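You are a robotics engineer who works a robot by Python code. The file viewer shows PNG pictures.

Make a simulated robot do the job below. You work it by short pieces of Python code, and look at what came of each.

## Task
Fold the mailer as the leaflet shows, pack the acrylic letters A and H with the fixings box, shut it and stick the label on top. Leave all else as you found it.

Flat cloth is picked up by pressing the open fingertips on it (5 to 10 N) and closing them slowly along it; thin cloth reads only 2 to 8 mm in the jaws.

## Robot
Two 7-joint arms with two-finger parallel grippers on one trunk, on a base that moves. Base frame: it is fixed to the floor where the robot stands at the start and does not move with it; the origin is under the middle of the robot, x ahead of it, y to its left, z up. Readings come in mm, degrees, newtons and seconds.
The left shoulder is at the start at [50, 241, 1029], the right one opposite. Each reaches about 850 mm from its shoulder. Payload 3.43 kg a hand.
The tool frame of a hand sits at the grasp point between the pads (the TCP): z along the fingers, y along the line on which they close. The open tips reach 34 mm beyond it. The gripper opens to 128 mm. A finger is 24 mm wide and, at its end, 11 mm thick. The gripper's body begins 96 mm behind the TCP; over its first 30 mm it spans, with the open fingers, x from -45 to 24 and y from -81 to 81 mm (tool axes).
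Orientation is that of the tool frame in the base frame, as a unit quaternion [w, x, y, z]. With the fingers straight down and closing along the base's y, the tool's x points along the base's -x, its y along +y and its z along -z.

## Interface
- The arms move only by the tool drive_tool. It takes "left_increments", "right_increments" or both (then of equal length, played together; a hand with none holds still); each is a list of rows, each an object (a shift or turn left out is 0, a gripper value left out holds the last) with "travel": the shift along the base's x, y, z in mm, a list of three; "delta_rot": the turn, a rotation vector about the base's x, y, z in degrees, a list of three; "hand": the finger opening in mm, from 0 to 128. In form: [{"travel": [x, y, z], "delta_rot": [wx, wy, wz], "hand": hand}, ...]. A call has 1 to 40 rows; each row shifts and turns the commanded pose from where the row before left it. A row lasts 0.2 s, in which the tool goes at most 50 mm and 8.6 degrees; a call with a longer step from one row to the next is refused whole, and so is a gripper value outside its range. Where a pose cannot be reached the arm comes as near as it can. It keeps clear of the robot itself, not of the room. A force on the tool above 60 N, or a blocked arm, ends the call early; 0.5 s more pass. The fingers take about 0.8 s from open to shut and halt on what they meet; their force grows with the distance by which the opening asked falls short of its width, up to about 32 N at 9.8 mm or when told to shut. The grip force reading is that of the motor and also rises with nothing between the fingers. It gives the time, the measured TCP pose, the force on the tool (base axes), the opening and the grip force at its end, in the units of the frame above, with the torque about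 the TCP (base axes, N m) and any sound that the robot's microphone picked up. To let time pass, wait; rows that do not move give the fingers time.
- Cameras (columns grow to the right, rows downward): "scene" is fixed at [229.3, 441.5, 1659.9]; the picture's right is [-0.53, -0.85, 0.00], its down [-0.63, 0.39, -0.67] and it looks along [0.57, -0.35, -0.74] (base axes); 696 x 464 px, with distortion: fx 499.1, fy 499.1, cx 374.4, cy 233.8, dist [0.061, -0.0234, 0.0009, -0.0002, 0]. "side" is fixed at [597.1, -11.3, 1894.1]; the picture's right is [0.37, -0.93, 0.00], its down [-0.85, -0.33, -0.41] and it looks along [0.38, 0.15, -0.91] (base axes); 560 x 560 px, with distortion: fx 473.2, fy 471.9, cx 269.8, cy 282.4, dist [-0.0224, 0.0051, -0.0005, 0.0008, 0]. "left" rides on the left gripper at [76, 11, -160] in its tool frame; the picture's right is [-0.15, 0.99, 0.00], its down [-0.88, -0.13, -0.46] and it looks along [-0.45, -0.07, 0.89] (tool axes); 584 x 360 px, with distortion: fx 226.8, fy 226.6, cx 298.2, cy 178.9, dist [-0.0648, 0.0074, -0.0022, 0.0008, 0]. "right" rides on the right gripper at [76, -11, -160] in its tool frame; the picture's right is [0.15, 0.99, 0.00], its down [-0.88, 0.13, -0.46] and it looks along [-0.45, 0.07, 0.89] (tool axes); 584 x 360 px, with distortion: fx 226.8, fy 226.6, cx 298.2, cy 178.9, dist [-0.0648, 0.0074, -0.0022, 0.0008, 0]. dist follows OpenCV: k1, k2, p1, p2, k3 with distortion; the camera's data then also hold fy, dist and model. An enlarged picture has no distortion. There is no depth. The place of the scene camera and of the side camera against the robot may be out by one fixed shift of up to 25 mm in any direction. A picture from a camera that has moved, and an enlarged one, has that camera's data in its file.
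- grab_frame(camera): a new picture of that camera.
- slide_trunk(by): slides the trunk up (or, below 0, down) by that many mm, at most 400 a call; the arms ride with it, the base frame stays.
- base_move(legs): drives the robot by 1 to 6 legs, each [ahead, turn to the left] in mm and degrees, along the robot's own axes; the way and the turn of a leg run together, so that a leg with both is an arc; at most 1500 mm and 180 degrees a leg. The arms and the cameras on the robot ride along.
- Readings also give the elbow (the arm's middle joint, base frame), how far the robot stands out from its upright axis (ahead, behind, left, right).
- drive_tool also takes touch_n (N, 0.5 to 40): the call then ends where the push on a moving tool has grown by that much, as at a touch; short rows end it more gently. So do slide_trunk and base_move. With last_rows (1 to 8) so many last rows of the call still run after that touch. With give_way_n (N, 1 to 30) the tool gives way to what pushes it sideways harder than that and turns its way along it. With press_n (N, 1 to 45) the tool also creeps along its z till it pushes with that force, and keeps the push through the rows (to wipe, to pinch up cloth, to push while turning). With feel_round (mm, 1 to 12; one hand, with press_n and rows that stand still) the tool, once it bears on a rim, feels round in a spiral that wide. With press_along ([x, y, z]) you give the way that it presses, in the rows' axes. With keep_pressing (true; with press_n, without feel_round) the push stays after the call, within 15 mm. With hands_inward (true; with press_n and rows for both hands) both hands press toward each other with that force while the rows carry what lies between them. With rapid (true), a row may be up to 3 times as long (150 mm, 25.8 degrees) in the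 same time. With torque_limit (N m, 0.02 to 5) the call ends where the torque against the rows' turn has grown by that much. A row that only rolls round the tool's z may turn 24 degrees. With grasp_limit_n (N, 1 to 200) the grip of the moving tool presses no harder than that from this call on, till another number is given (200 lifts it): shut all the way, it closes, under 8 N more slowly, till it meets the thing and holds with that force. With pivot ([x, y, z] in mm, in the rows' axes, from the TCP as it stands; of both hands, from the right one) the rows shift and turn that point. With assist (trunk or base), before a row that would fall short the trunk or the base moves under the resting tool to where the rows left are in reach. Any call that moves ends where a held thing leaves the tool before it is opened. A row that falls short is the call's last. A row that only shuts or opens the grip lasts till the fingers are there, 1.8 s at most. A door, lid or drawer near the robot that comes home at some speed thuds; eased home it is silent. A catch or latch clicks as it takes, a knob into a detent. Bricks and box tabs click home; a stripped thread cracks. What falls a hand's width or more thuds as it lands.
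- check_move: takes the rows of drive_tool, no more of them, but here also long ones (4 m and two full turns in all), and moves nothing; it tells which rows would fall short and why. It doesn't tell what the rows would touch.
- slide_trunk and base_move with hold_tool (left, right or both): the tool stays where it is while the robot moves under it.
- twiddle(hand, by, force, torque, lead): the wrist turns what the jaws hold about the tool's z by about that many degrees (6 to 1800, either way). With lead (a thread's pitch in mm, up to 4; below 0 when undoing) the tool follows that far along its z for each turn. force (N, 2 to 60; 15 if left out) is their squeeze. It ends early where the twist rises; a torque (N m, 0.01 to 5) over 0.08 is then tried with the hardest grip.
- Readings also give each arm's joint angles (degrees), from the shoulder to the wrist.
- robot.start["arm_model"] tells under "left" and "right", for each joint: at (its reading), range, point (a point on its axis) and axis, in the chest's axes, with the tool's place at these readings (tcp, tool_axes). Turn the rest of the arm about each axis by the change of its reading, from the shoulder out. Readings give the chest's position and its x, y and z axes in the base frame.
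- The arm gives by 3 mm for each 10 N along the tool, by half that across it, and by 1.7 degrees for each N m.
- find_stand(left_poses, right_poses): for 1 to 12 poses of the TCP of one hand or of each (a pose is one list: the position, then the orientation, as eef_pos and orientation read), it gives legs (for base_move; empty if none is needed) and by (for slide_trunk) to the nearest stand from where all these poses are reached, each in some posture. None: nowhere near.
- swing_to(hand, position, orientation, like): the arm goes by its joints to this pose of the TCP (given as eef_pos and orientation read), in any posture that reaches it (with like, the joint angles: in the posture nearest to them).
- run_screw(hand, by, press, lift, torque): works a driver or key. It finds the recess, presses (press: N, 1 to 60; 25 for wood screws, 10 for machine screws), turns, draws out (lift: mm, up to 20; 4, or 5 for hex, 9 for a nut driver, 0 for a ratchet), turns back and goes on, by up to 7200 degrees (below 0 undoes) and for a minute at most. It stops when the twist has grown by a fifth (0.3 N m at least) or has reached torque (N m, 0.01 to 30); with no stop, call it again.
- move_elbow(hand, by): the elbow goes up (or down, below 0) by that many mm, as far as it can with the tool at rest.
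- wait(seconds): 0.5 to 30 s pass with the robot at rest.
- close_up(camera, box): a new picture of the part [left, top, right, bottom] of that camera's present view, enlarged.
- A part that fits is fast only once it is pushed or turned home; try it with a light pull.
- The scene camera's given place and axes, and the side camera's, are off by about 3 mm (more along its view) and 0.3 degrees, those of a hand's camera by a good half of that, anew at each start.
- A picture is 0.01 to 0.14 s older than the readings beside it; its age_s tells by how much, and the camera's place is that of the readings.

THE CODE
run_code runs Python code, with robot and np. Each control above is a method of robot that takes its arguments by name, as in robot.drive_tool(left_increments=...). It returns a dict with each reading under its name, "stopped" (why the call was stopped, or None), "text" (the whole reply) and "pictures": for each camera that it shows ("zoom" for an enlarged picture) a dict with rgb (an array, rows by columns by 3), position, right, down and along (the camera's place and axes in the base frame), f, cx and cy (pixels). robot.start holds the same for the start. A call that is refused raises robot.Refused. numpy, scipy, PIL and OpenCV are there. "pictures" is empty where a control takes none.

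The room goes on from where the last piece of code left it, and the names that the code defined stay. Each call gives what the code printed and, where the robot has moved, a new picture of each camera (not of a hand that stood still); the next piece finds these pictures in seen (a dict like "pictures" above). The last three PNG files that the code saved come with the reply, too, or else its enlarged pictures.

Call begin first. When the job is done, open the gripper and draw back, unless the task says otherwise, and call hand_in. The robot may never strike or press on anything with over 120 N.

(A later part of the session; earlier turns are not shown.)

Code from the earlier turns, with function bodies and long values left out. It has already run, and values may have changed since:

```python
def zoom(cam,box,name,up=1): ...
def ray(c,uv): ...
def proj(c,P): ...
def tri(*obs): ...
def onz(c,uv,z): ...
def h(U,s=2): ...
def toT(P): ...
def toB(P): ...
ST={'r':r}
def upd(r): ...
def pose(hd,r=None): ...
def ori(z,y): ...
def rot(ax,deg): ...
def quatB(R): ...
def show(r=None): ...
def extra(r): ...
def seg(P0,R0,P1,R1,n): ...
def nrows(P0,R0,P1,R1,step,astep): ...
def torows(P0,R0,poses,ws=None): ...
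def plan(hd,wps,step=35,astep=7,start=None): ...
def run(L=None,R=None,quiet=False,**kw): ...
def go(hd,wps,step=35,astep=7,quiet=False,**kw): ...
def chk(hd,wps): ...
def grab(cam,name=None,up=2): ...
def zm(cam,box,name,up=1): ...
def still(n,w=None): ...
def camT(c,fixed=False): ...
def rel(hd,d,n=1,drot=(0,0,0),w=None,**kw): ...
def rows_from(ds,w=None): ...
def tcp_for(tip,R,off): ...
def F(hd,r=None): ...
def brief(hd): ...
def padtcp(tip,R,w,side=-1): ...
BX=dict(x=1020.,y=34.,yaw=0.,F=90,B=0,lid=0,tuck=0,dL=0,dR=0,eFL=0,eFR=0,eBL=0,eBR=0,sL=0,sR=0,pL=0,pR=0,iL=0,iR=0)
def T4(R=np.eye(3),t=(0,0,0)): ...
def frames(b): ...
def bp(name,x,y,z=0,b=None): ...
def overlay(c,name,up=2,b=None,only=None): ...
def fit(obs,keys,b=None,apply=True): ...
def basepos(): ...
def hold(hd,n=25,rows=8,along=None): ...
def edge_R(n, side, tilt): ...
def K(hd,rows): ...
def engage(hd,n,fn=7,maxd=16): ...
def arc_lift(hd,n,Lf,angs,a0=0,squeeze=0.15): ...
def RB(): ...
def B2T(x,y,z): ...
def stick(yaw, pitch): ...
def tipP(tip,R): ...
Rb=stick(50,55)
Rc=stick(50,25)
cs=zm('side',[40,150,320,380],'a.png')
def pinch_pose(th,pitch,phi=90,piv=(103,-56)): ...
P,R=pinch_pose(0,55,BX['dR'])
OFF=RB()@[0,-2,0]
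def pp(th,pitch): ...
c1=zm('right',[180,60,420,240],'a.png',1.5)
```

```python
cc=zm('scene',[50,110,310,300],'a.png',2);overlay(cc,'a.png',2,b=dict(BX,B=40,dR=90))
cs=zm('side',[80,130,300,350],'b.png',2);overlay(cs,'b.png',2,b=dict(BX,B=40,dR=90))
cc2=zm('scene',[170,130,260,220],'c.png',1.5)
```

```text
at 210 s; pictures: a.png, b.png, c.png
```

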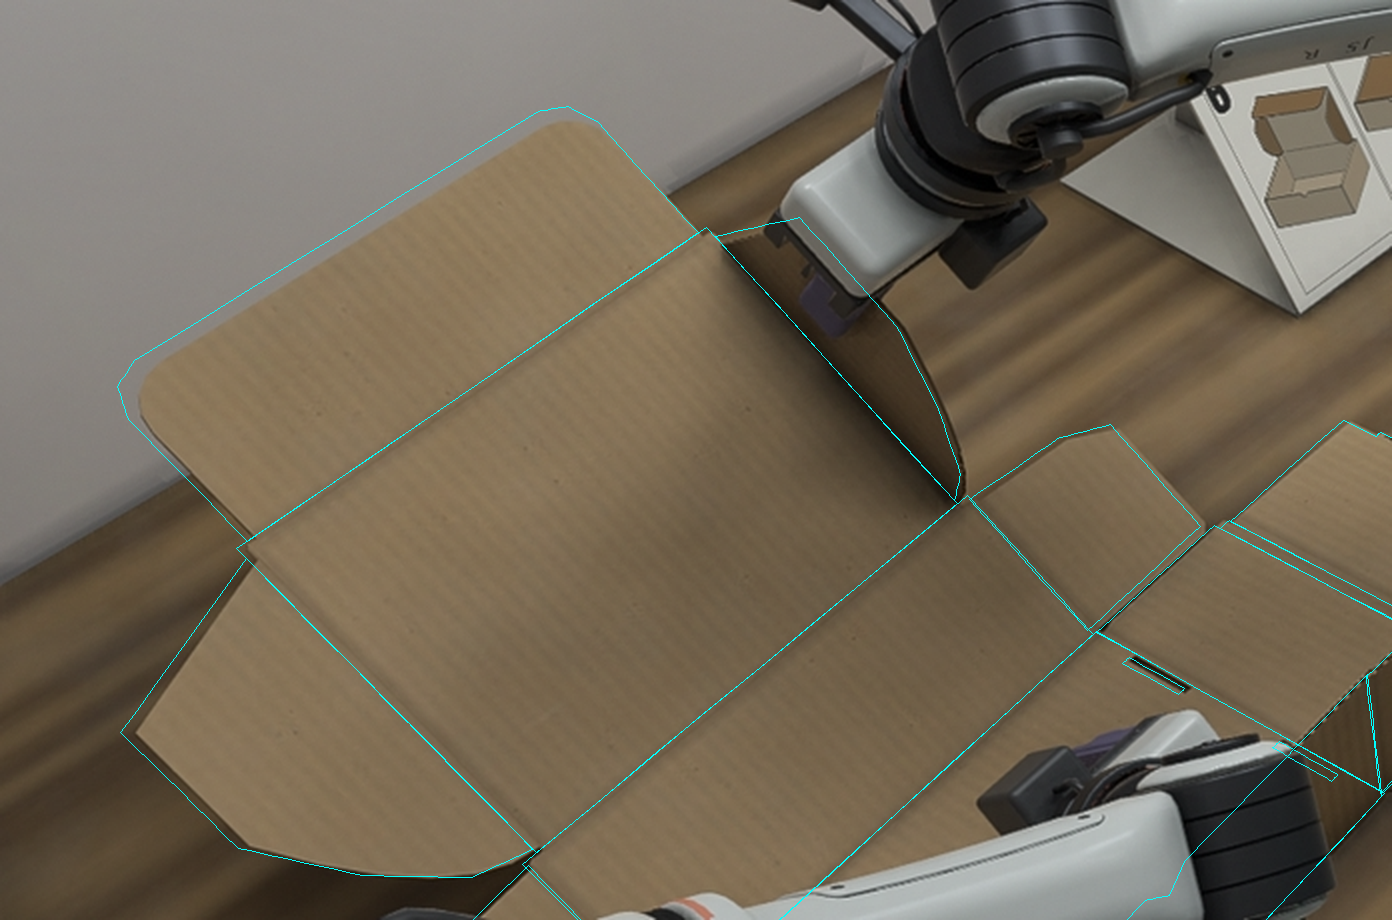

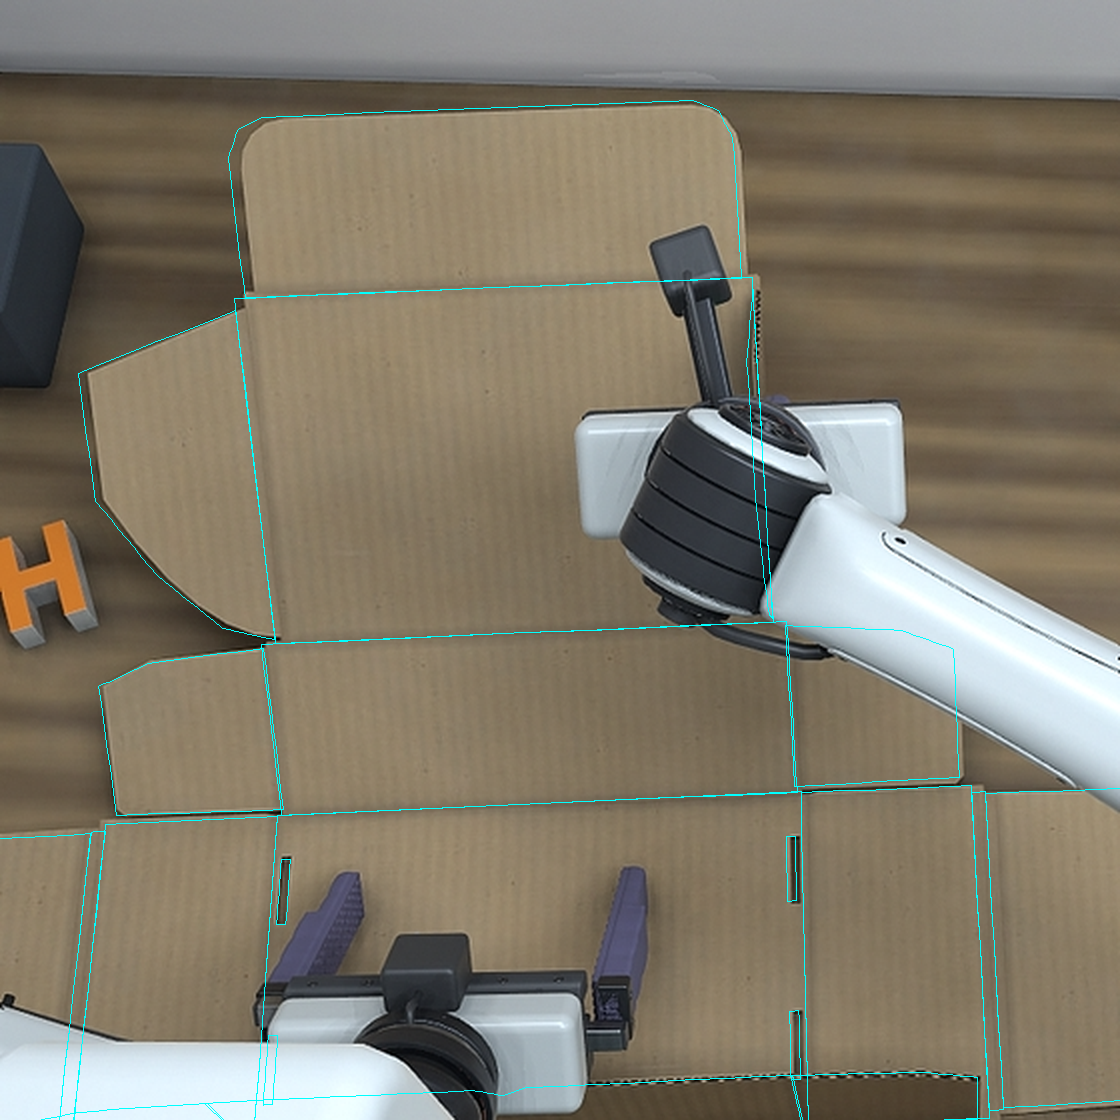

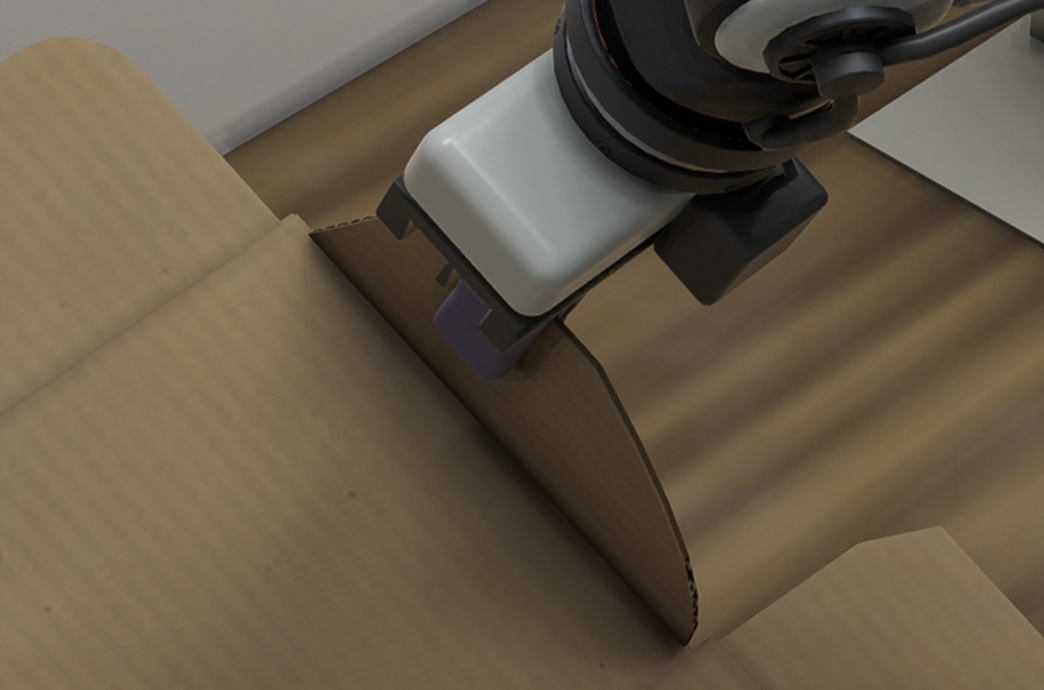

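```python
OFF=RB()@[0,-4,0]
for th in [50,60,70,80,90,100]:
    go('right',[pp(th-5,55-0.1*th),pp(th,55-0.1*th)],step=6,quiet=True);run(R=still(3),quiet=True);print(th,end=' ');brief('right')
    if np.linalg.norm(F('right'))>11: break
show()
b=dict(BX,B=th,dR=90)
cc=zm('scene',[90,110,350,330],'a.png',2);overlay(cc,'a.png',2,b=b)
c1=grab('right');overlay(c1,'b.png',b=b)
```

```text
50 right [1122.1  -94.2  979.4] F [ 1.3  0.5 -1.8] T [0.21, -0.13, 0.0] w 3.0 
60 right [1090.8  -94.2  989.2] F [ 2.1 -1.2 -0.8] T [0.01, -0.16, -0.18] w 3.0 
70 right [1054.7  -95.8  992.9] F [ 2.4 -2.6  2.3] T [-0.01, -0.21, -0.24] w 3.0 
80 right [1018.   -99.1  992.3] F [ 1.6 -0.4 -0.3] T [0.04, -0.09, -0.11] w 2.9 
90 right [ 987.  -101.8  986.3] F [1.2 0.6 1.8] T [-0.03, -0.08, 0.02] w 2.7 
100 right [ 954.4 -105.3  974.5] F [0.6 2.8 1.6] T [0.1, -0.17, 0.2] w 3.0 
t 224.7 stopped: None
  left P [969.4  44.6 814.7] z [ 0.73  0.04 -0.68] y [-0.05  1.   -0.  ] F [-0.5 -0.8 23.2] w 127.5 gf 0.1 elb [ 824.  309. 1108.] q [  80   28 -119  119 -162   82  -64]
  right P [ 954.4 -105.3  974.5] z [ 0.7   0.06 -0.71] y [ 0.08 -1.    0.  ] F [0.6 2.8 1.6] w 3.0 gf 6.7 elb [ 830. -416. 1113.] q [  80   24  -86  127 -142   99   91]
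  >> right joints allow a turn about the tool's z of: [100.0, -320.0]
at 225 s; pictures: scene, right, side, a.png, b.png
```

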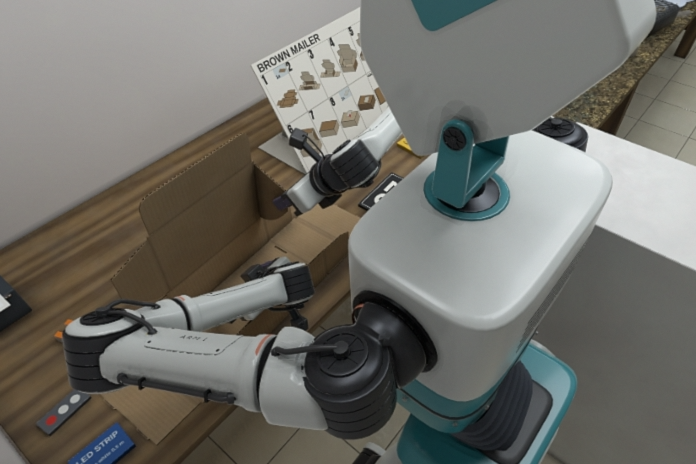

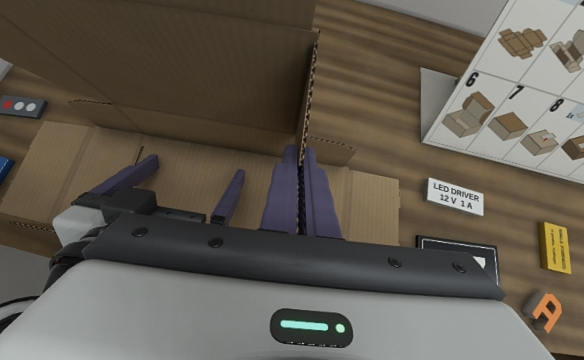

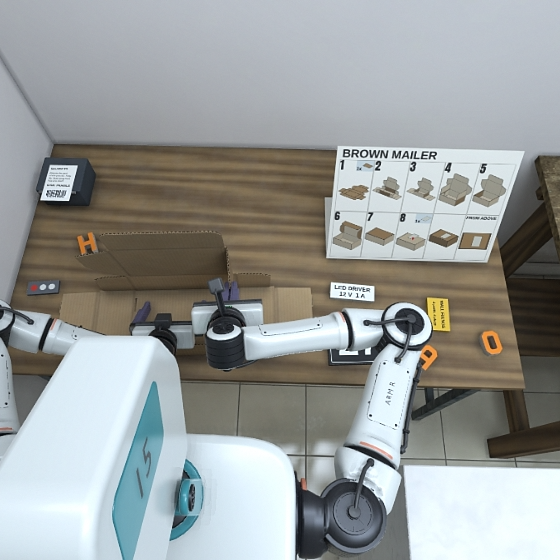

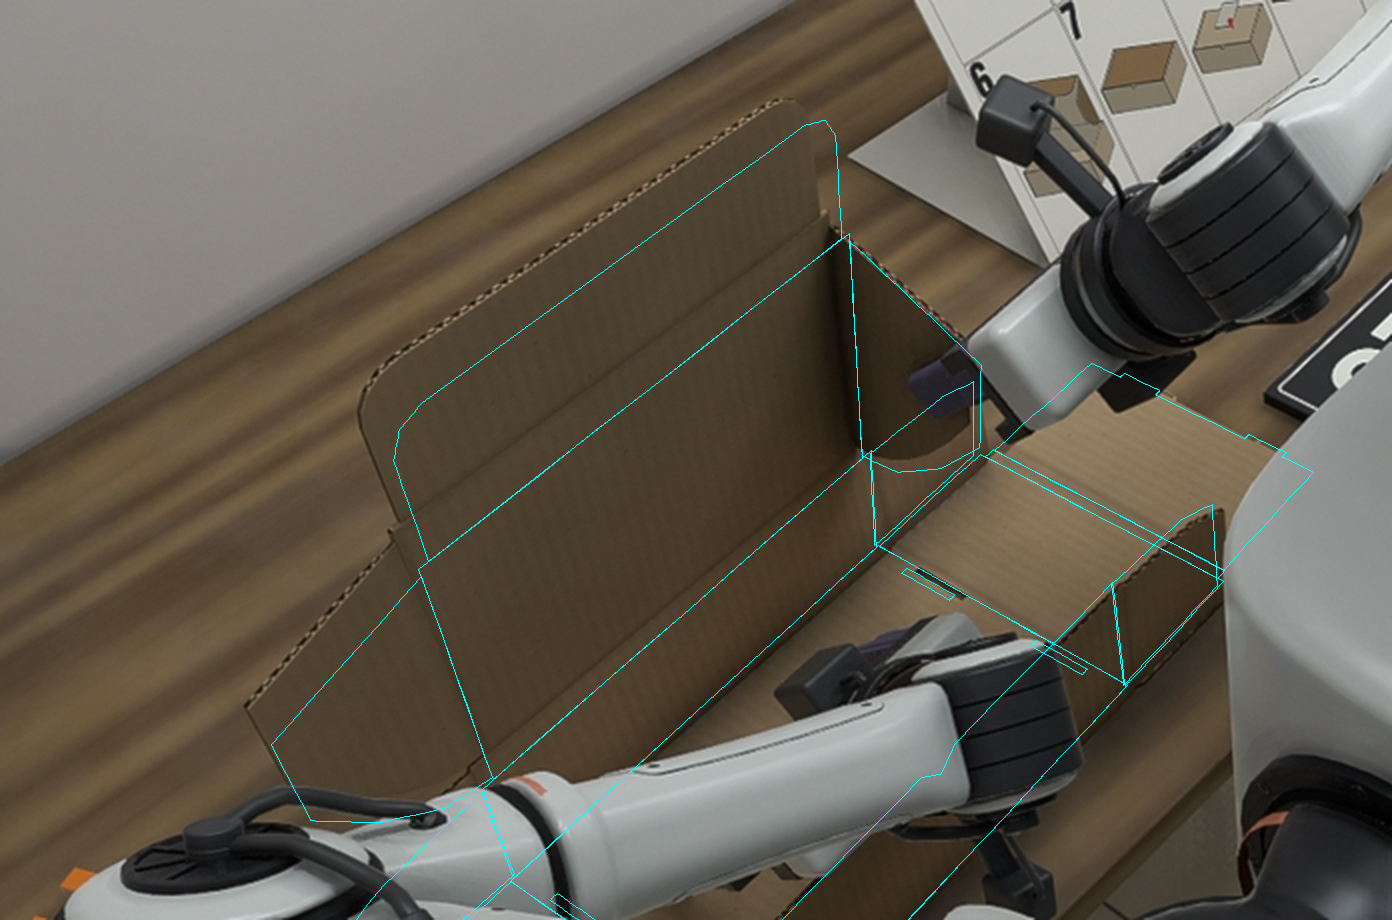

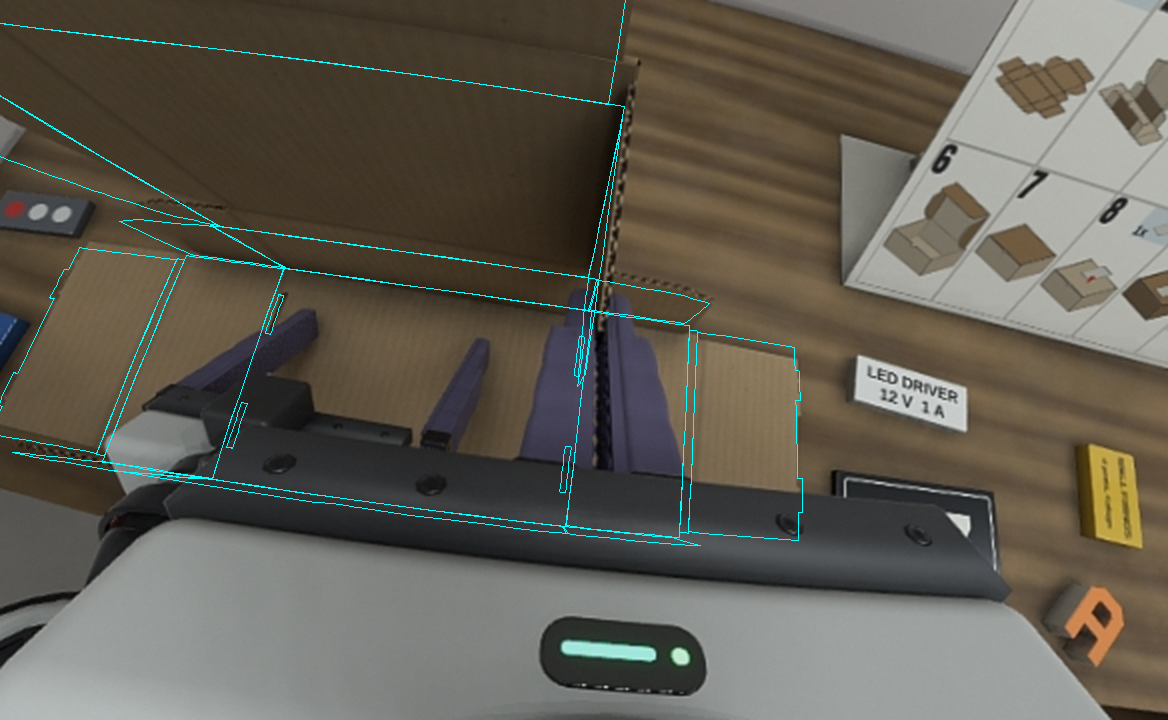

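```python
BX.update(B=96,dR=90)
cs=zm('side',[50,180,330,380],'a.png',2)
fit([(cc,h((247,707)),'dL',(137,79)),(cc,h((391,531)),'lid',(169.5,125)),(cc,h((826,212)),'lid',(169.5,-125)),(c1,h((640,60)),'lid',(169.5,-125)),(c1,h((611,275)),'B',(88,-131)),(c1,h((714,299)),'eBR',(71,-84)),(c1,h((794,347)),'iR',(82,-90)),(c1,h((88,243)),'iL',(82,90)),(cc,h((917,568)),'base',(64,-127.2)),(cc,h((1176,400)),'iR',(33,-94))],['x','y','yaw','B','lid'])
overlay(cs,'a.png');overlay(cc,'b.png')
P,R=pose('right');print(np.linalg.inv(frames(BX)['dR'])@[*(P+34*R[:,2]),1])
```

```text
{'x': 956.3, 'y': 21.1, 'yaw': 3.4, 'B': 94.2, 'lid': 1.8} res [1.6 3.  1.5 2.1 3.8 2.2 8.2 0.7 2.1 5.4]
[ 86.3 -58.6  -1.5   1. ]
at 225 s; pictures: a.png, b.png
```

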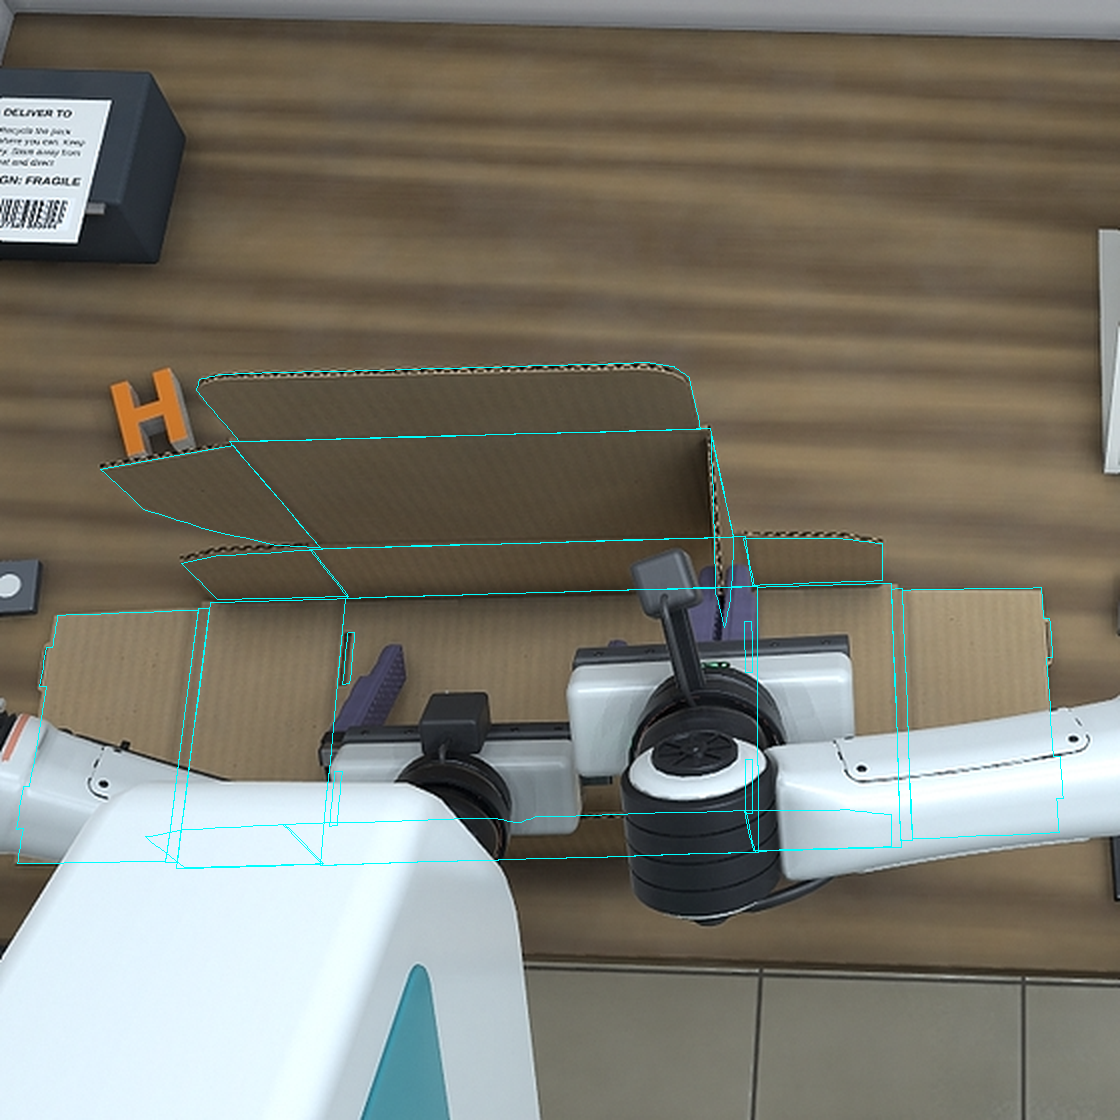

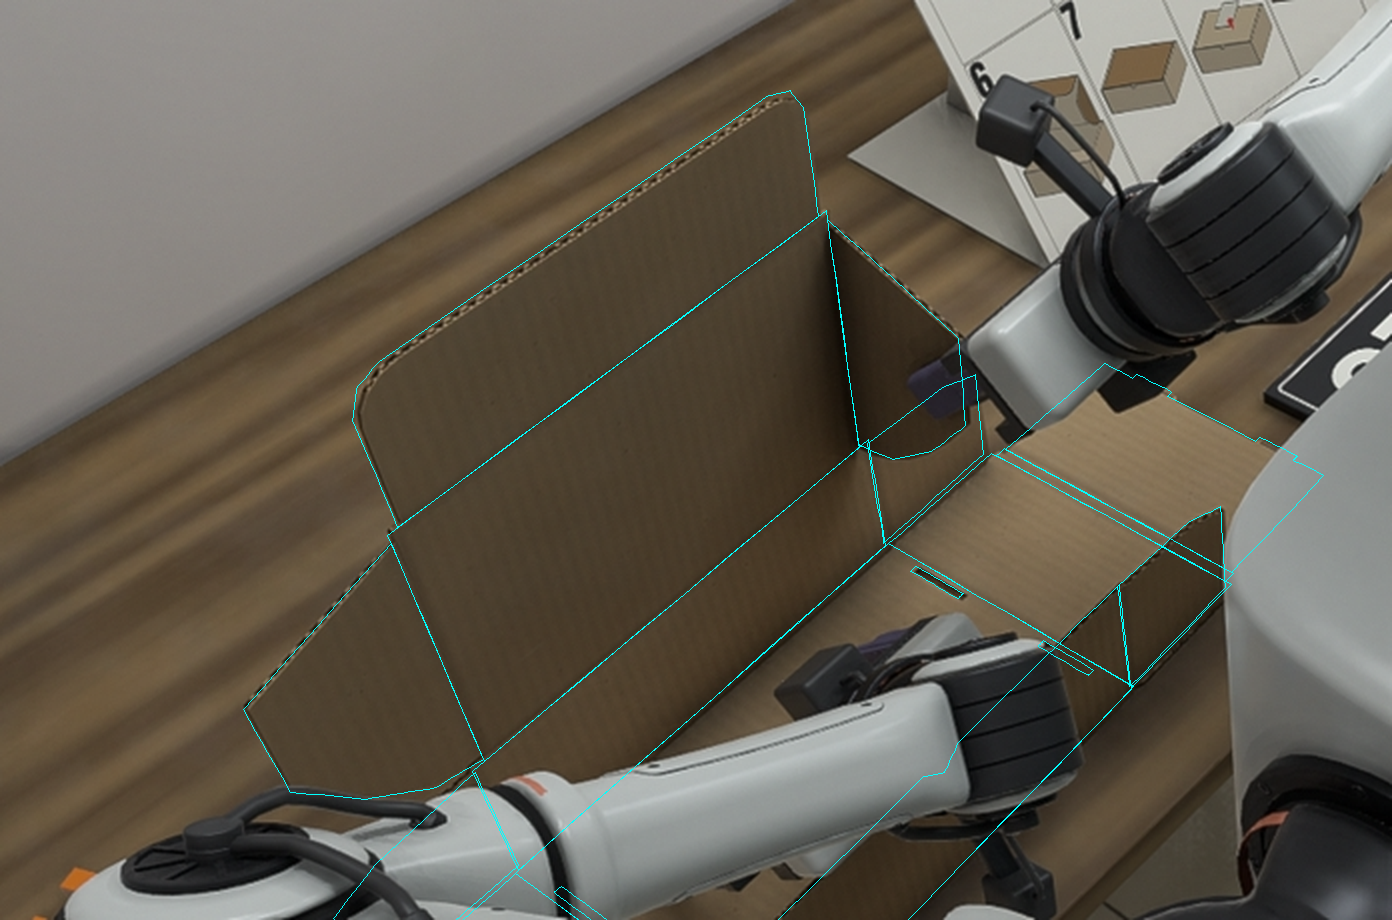

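```python
run(R=still(4,0),grasp_limit_n=25,quiet=True);brief('right')
P,R=pose('right');G=np.linalg.inv(frames(BX)['dR'])@T4(R,P)
def held(panel,G,**kw):
    M=frames(dict(BX,**kw))[panel]@G;return (M[:3,3],M[:3,:3])
seq=[(95,80),(96,60),(98,40),(100,20),(102,0),(104,-15),(105,-28)]
chk('right',[held('dR',G,B=a,dR=b_,lid=0) for a,b_ in seq])
pa,pb=BX['B'],90
for a,b_ in seq:
    go('right',[held('dR',G,B=pa+(a-pa)*t,dR=pb+(b_-pb)*t,lid=0) for t in (.25,.5,.75,1)],step=12,astep=4,quiet=True);run(R=still(3),quiet=True);print(a,b_,end=' ');brief('right');pa,pb=a,b_
    if np.linalg.norm(F('right'))>12 or ST['r']['stopped']: break
show()
b=dict(BX,B=pa,dR=pb,lid=0)
cs=zm('side',[50,180,330,380],'a.png',2);overlay(cs,'a.png',b=b)
```

```text
right [ 953.9 -105.   974.4] F [1.  1.9 0.2] T [0.09, -0.02, 0.24] w 2.3 
every row is in reach
95 80 right [ 955.7 -118.1  976.7] F [1.8 3.1 0. ] T [-0.03, -0.08, 0.24] w 2.1 
96 60 right [ 966.3 -144.1  975.6] F [ 0.2  3.7 -0.2] T [-0.08, -0.0, 0.19] w 2.1 
98 40 right [ 979.9 -164.5  975.3] F [0.2 6.  3.5] T [-0.37, -0.19, 0.11] w 2.3 
100 20 right [ 994.3 -176.3  977.4] F [-0.3  4.9  6. ] T [-0.66, -0.27, -0.13] w 2.3 
102 0 right [1017.2 -178.6  982.2] F [0.1 6.7 7.3] T [-0.34, -0.24, -0.3] w 2.1 
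104 -15 right [1028.7 -175.6  984.5] F [-0.9  7.9  9.6] T [-0.18, -0.02, -0.42] w 2.1 
t 240.2 stopped: None
  left P [968.6  45.  815.3] z [ 0.73  0.04 -0.68] y [-0.05  1.    0.  ] F [ 0.7  0.2 24.8] w 127.5 gf 0.1 elb [ 821.  306. 1108.] q [  80   28 -120  118 -163   82  -64]
  right P [1028.7 -175.6  984.5] z [-0.03  0.61 -0.79] y [0.91 0.34 0.23] F [-0.9  7.9  9.6] w 2.1 gf 31.3 elb [ 790. -489. 1139.] q [ 83  40 -78  80 -66  74 -79]
  >> right joints allow a turn about the tool's z of: [280.0, -90.0]
at 240 s; pictures: scene, right, side, a.png
```

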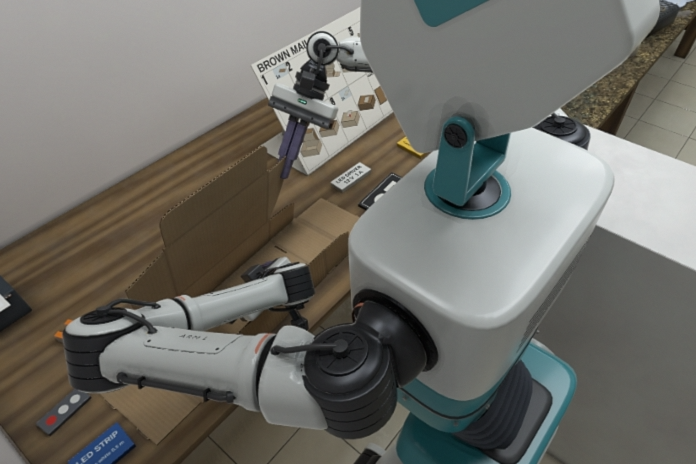

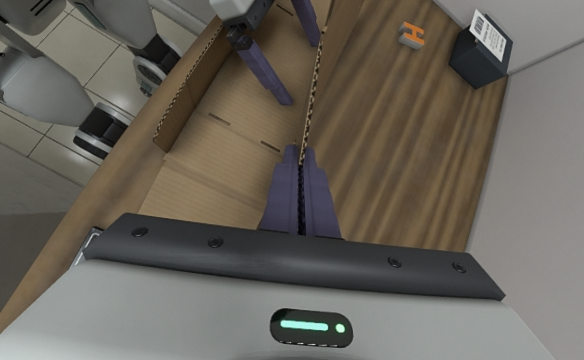

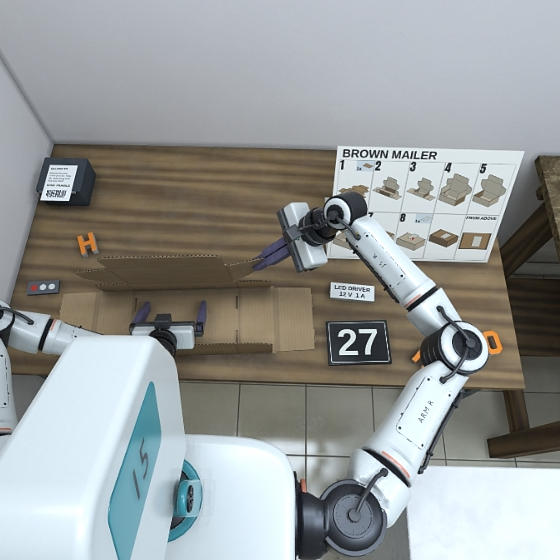

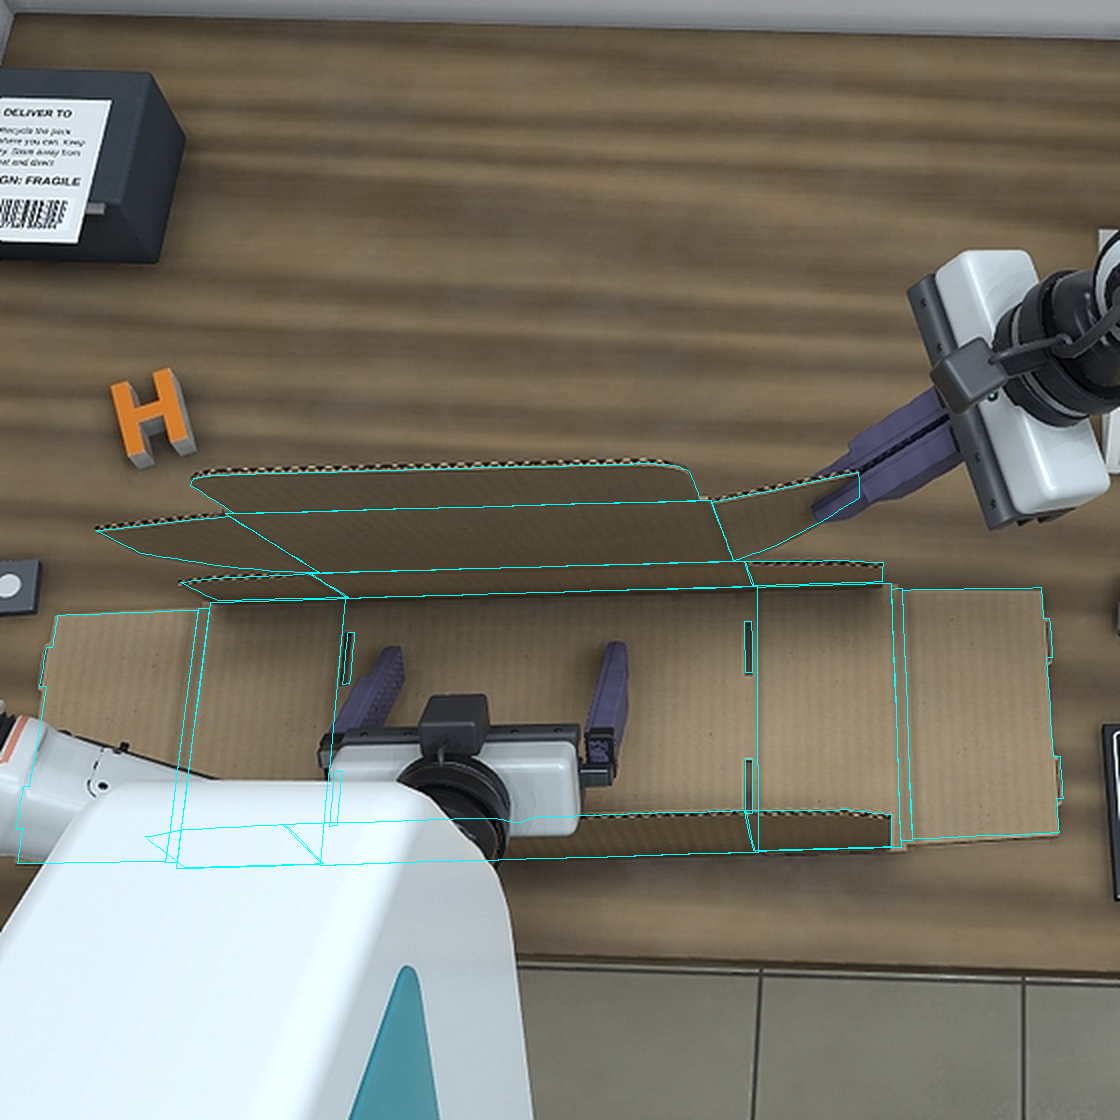

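```python
def relax(hd,thr=3.0,n=4,gain=0.17,Fexp=np.zeros(3)):
    for i in range(n):
        f=F(hd)-Fexp
        if np.linalg.norm(f)<thr: break
        run(**K(hd,rows_from([f*gain])+still(3)),quiet=True)
    brief(hd)
def follow(hd,panel,s0,s1,n=4):
    # move the hand as the panel moves from state s0 to s1
    P,R=pose(hd);G=np.linalg.inv(frames(dict(BX,**s0))[panel])@T4(R,P)
    w=[held(panel,G,**{k:s0[k]+(s1[k]-s0[k])*(i+1)/n for k in s0}) for i in range(n)]
    go(hd,w,step=12,astep=4,quiet=True);run(**K(hd,still(3)),quiet=True);print(s1,end=' ');brief(hd)
relax('right')
s0=dict(B=104,dR=-15,lid=0)
for s1 in [dict(B=105,dR=-27,lid=0),dict(B=108,dR=-12,lid=0),dict(B=113,dR=0,lid=0),dict(B=120,dR=0,lid=0)]:
    follow('right','dR',s0,s1);relax('right');s0=s1
show()
b=dict(BX,**s0)
cs=zm('side',[50,180,330,380],'a.png',2);overlay(cs,'a.png',b=b)
c1=grab('right');overlay(c1,'b.png',b=b)
```

```text
right [1028.7 -175.7  985.2] F [-0.3  2.8  4.3] T [-0.03, -0.05, -0.22] w 2.4 
{'B': 105, 'dR': -27, 'lid': 0} right [1039.9 -168.3  987.7] F [-0.5 -0.6  3.7] T [0.08, 0.01, -0.14] w 2.4 
right [1039.8 -168.2  987.8] F [ 0.7 -0.1  2.9] T [0.18, -0.03, -0.12] w 2.4 
{'B': 108, 'dR': -12, 'lid': 0} right [1011.4 -177.8  982.3] F [-0.1 -0.4  2.5] T [-0.0, -0.07, -0.15] w 2.4 
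right [1011.4 -177.8  982.3] F [-0.1 -0.4  2.5] T [-0.0, -0.07, -0.15] w 2.4 
{'B': 113, 'dR': 0, 'lid': 0} right [ 979.4 -182.4  971.6] F [-0.3 -1.7  2.4] T [-0.07, -0.22, -0.19] w 2.4 
right [ 979.4 -182.4  971.6] F [-0.3 -1.7  2.4] T [-0.07, -0.22, -0.19] w 2.4 
{'B': 120, 'dR': 0, 'lid': 0} right [ 957.8 -183.6  960.3] F [ 0.6 -0.3  2.1] T [-0.13, -0.2, -0.25] w 2.4 
right [ 957.8 -183.6  960.3] F [ 0.6 -0.3  2.1] T [-0.13, -0.2, -0.25] w 2.4 
t 253.8 stopped: None
  left P [968.7  45.7 814.6] z [ 0.73  0.04 -0.68] y [-0.05  1.    0.  ] F [-0.5 -0.3 26.3] w 127.5 gf 0.1 elb [ 821.  306. 1108.] q [  80   28 -120  118 -163   82  -64]
  right P [ 957.8 -183.6  960.3] z [ 0.33  0.65 -0.68] y [0.86 0.08 0.5 ] F [ 0.6 -0.3  2.1] w 2.4 gf 32.4 elb [ 696. -573. 1129.] q [ 75  63 -82 119 -90  43 -54]
  >> right joints allow a turn about the tool's z of: [220.0, -110.0]
at 254 s; pictures: scene, right, side, a.png, b.png
```

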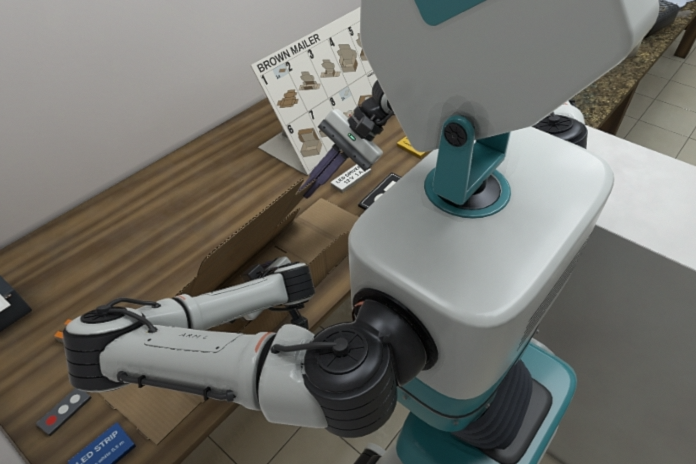

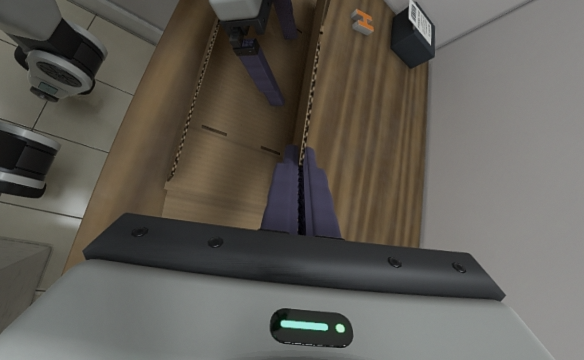

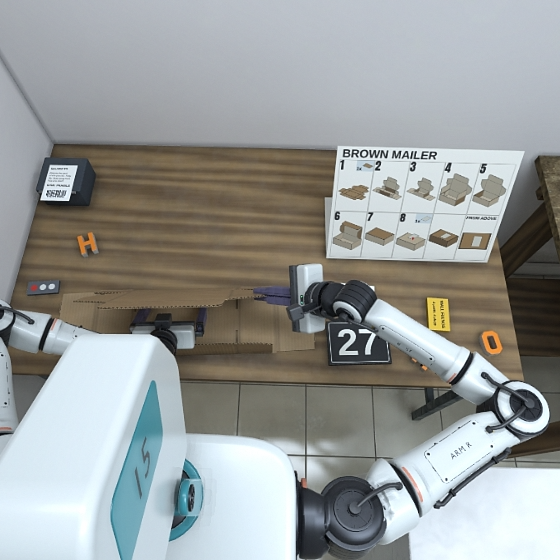

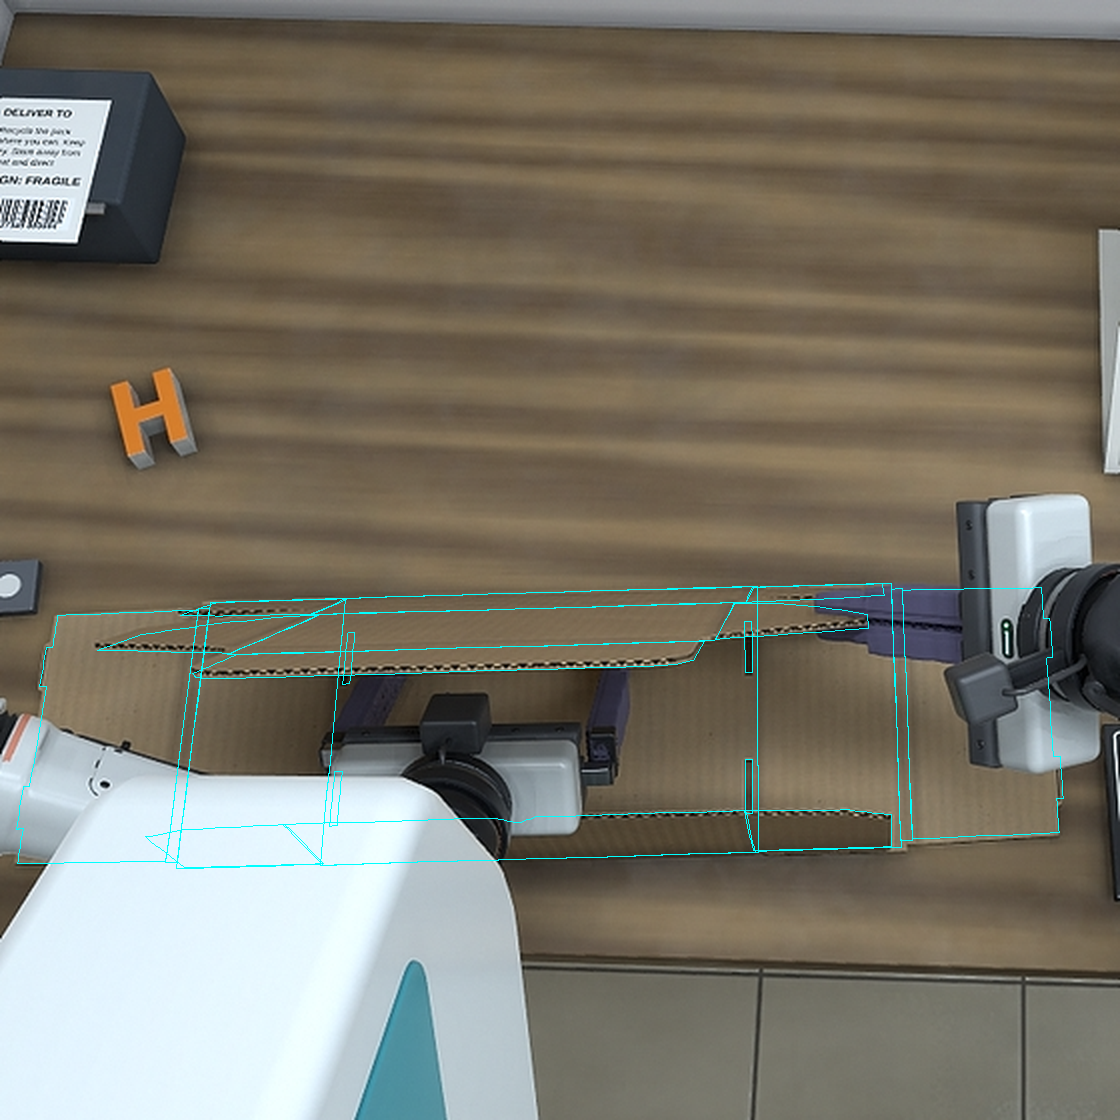

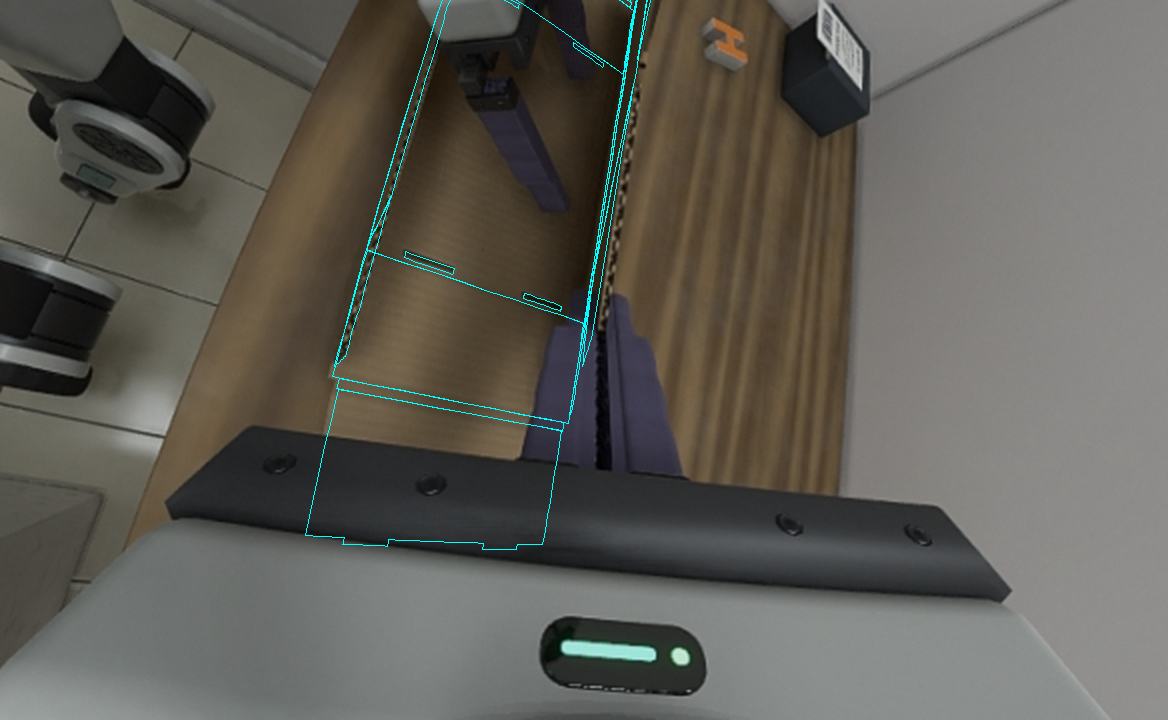

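```python
for s1 in [dict(B=125,dR=0,lid=-1),dict(B=131,dR=0,lid=-3)]:
    follow('right','dR',s0,s1);relax('right',4);s0=s1;brief('left')
b=dict(BX,**s0)
cs=zm('side',[50,180,330,380],'a.png',2);overlay(cs,'a.png',b=b)
for s1 in [dict(B=118,dR=0,lid=0),dict(B=105,dR=0,lid=0),dict(B=92,dR=0,lid=0)]:
    follow('right','dR',s0,s1);relax('right',4);s0=s1
run(R=still(5,40),quiet=True)
P,R=pose('right');go('right',[(P-60*R[:,2],R)],step=12)
BX.update(B=90,dR=0,lid=0)
cs=zm('side',[50,180,330,380],'b.png',2);overlay(cs,'b.png')
c1=grab('right');overlay(c1,'c.png')
```

```text
{'B': 125, 'dR': 0, 'lid': -1} right [ 943.2 -183.1  953. ] F [-0.5 -3.3  5.3] T [0.07, -0.32, -0.23] w 2.4 
right [ 943.3 -183.2  953. ] F [0.5 0.2 2.9] T [-0.02, -0.27, -0.25] w 2.4 
left [968.6  45.7 814.6] F [-0.6 -0.7 25.4] T [0.22, -0.45, 0.01] w 127.5 
{'B': 131, 'dR': 0, 'lid': -3} right [ 928.3 -184.5  942.2] F [1.8 2.6 3.1] T [0.15, -0.2, -0.29] w 2.2 
right [ 928.6 -183.3  941.7] F [1.7 1.4 3. ] T [0.1, -0.2, -0.26] w 2.2 
left [968.5  45.9 814.6] F [-0.4 -0.6 26. ] T [0.18, -0.42, 0.02] w 127.5 
{'B': 118, 'dR': 0, 'lid': 0} right [ 961.9 -182.9  965.6] F [-0.3 -0.8  1.3] T [0.03, -0.02, -0.05] w 2.2 
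right [ 961.9 -182.9  965.6] F [-0.3 -0.8  1.3] T [0.03, -0.02, -0.05] w 2.2 
{'B': 105, 'dR': 0, 'lid': 0} right [1006.5 -178.9  980.6] F [ 0.2 -2.2 -2.5] T [0.06, 0.14, 0.07] w 2.2 
right [1006.5 -178.9  980.6] F [ 0.2 -2.2 -2.5] T [0.06, 0.14, 0.07] w 2.2 
{'B': 92, 'dR': 0, 'lid': 0} right [1052.4 -177.5  984.7] F [-0.2  2.4  1.5] T [-0.0, 0.11, 0.05] w 2.2 
right [1052.4 -177.5  984.7] F [-0.2  2.4  1.5] T [-0.0, 0.11, 0.05] w 2.2 
t 271.2 stopped: None
  left P [968.7  45.9 814.6] z [ 0.73  0.04 -0.68] y [-0.05  1.    0.  ] F [-0.4  0.4 26.2] w 127.5 gf 0.0 elb [ 823.  303. 1108.] q [  80   28 -120  118 -163   82  -64]
  right P [1054.1 -213.6 1035.6] z [-0.04  0.64 -0.77] y [1.   0.09 0.02] F [ 0.1 -0.1  0. ] w 40.1 gf 0.0 elb [ 797. -486. 1164.] q [ 88  38 -77  67 -60  83 -66]
  >> right joints allow a turn about the tool's z of: [260.0, -110.0]
at 271 s; pictures: scene, right, side, a.png, b.png, c.png
```

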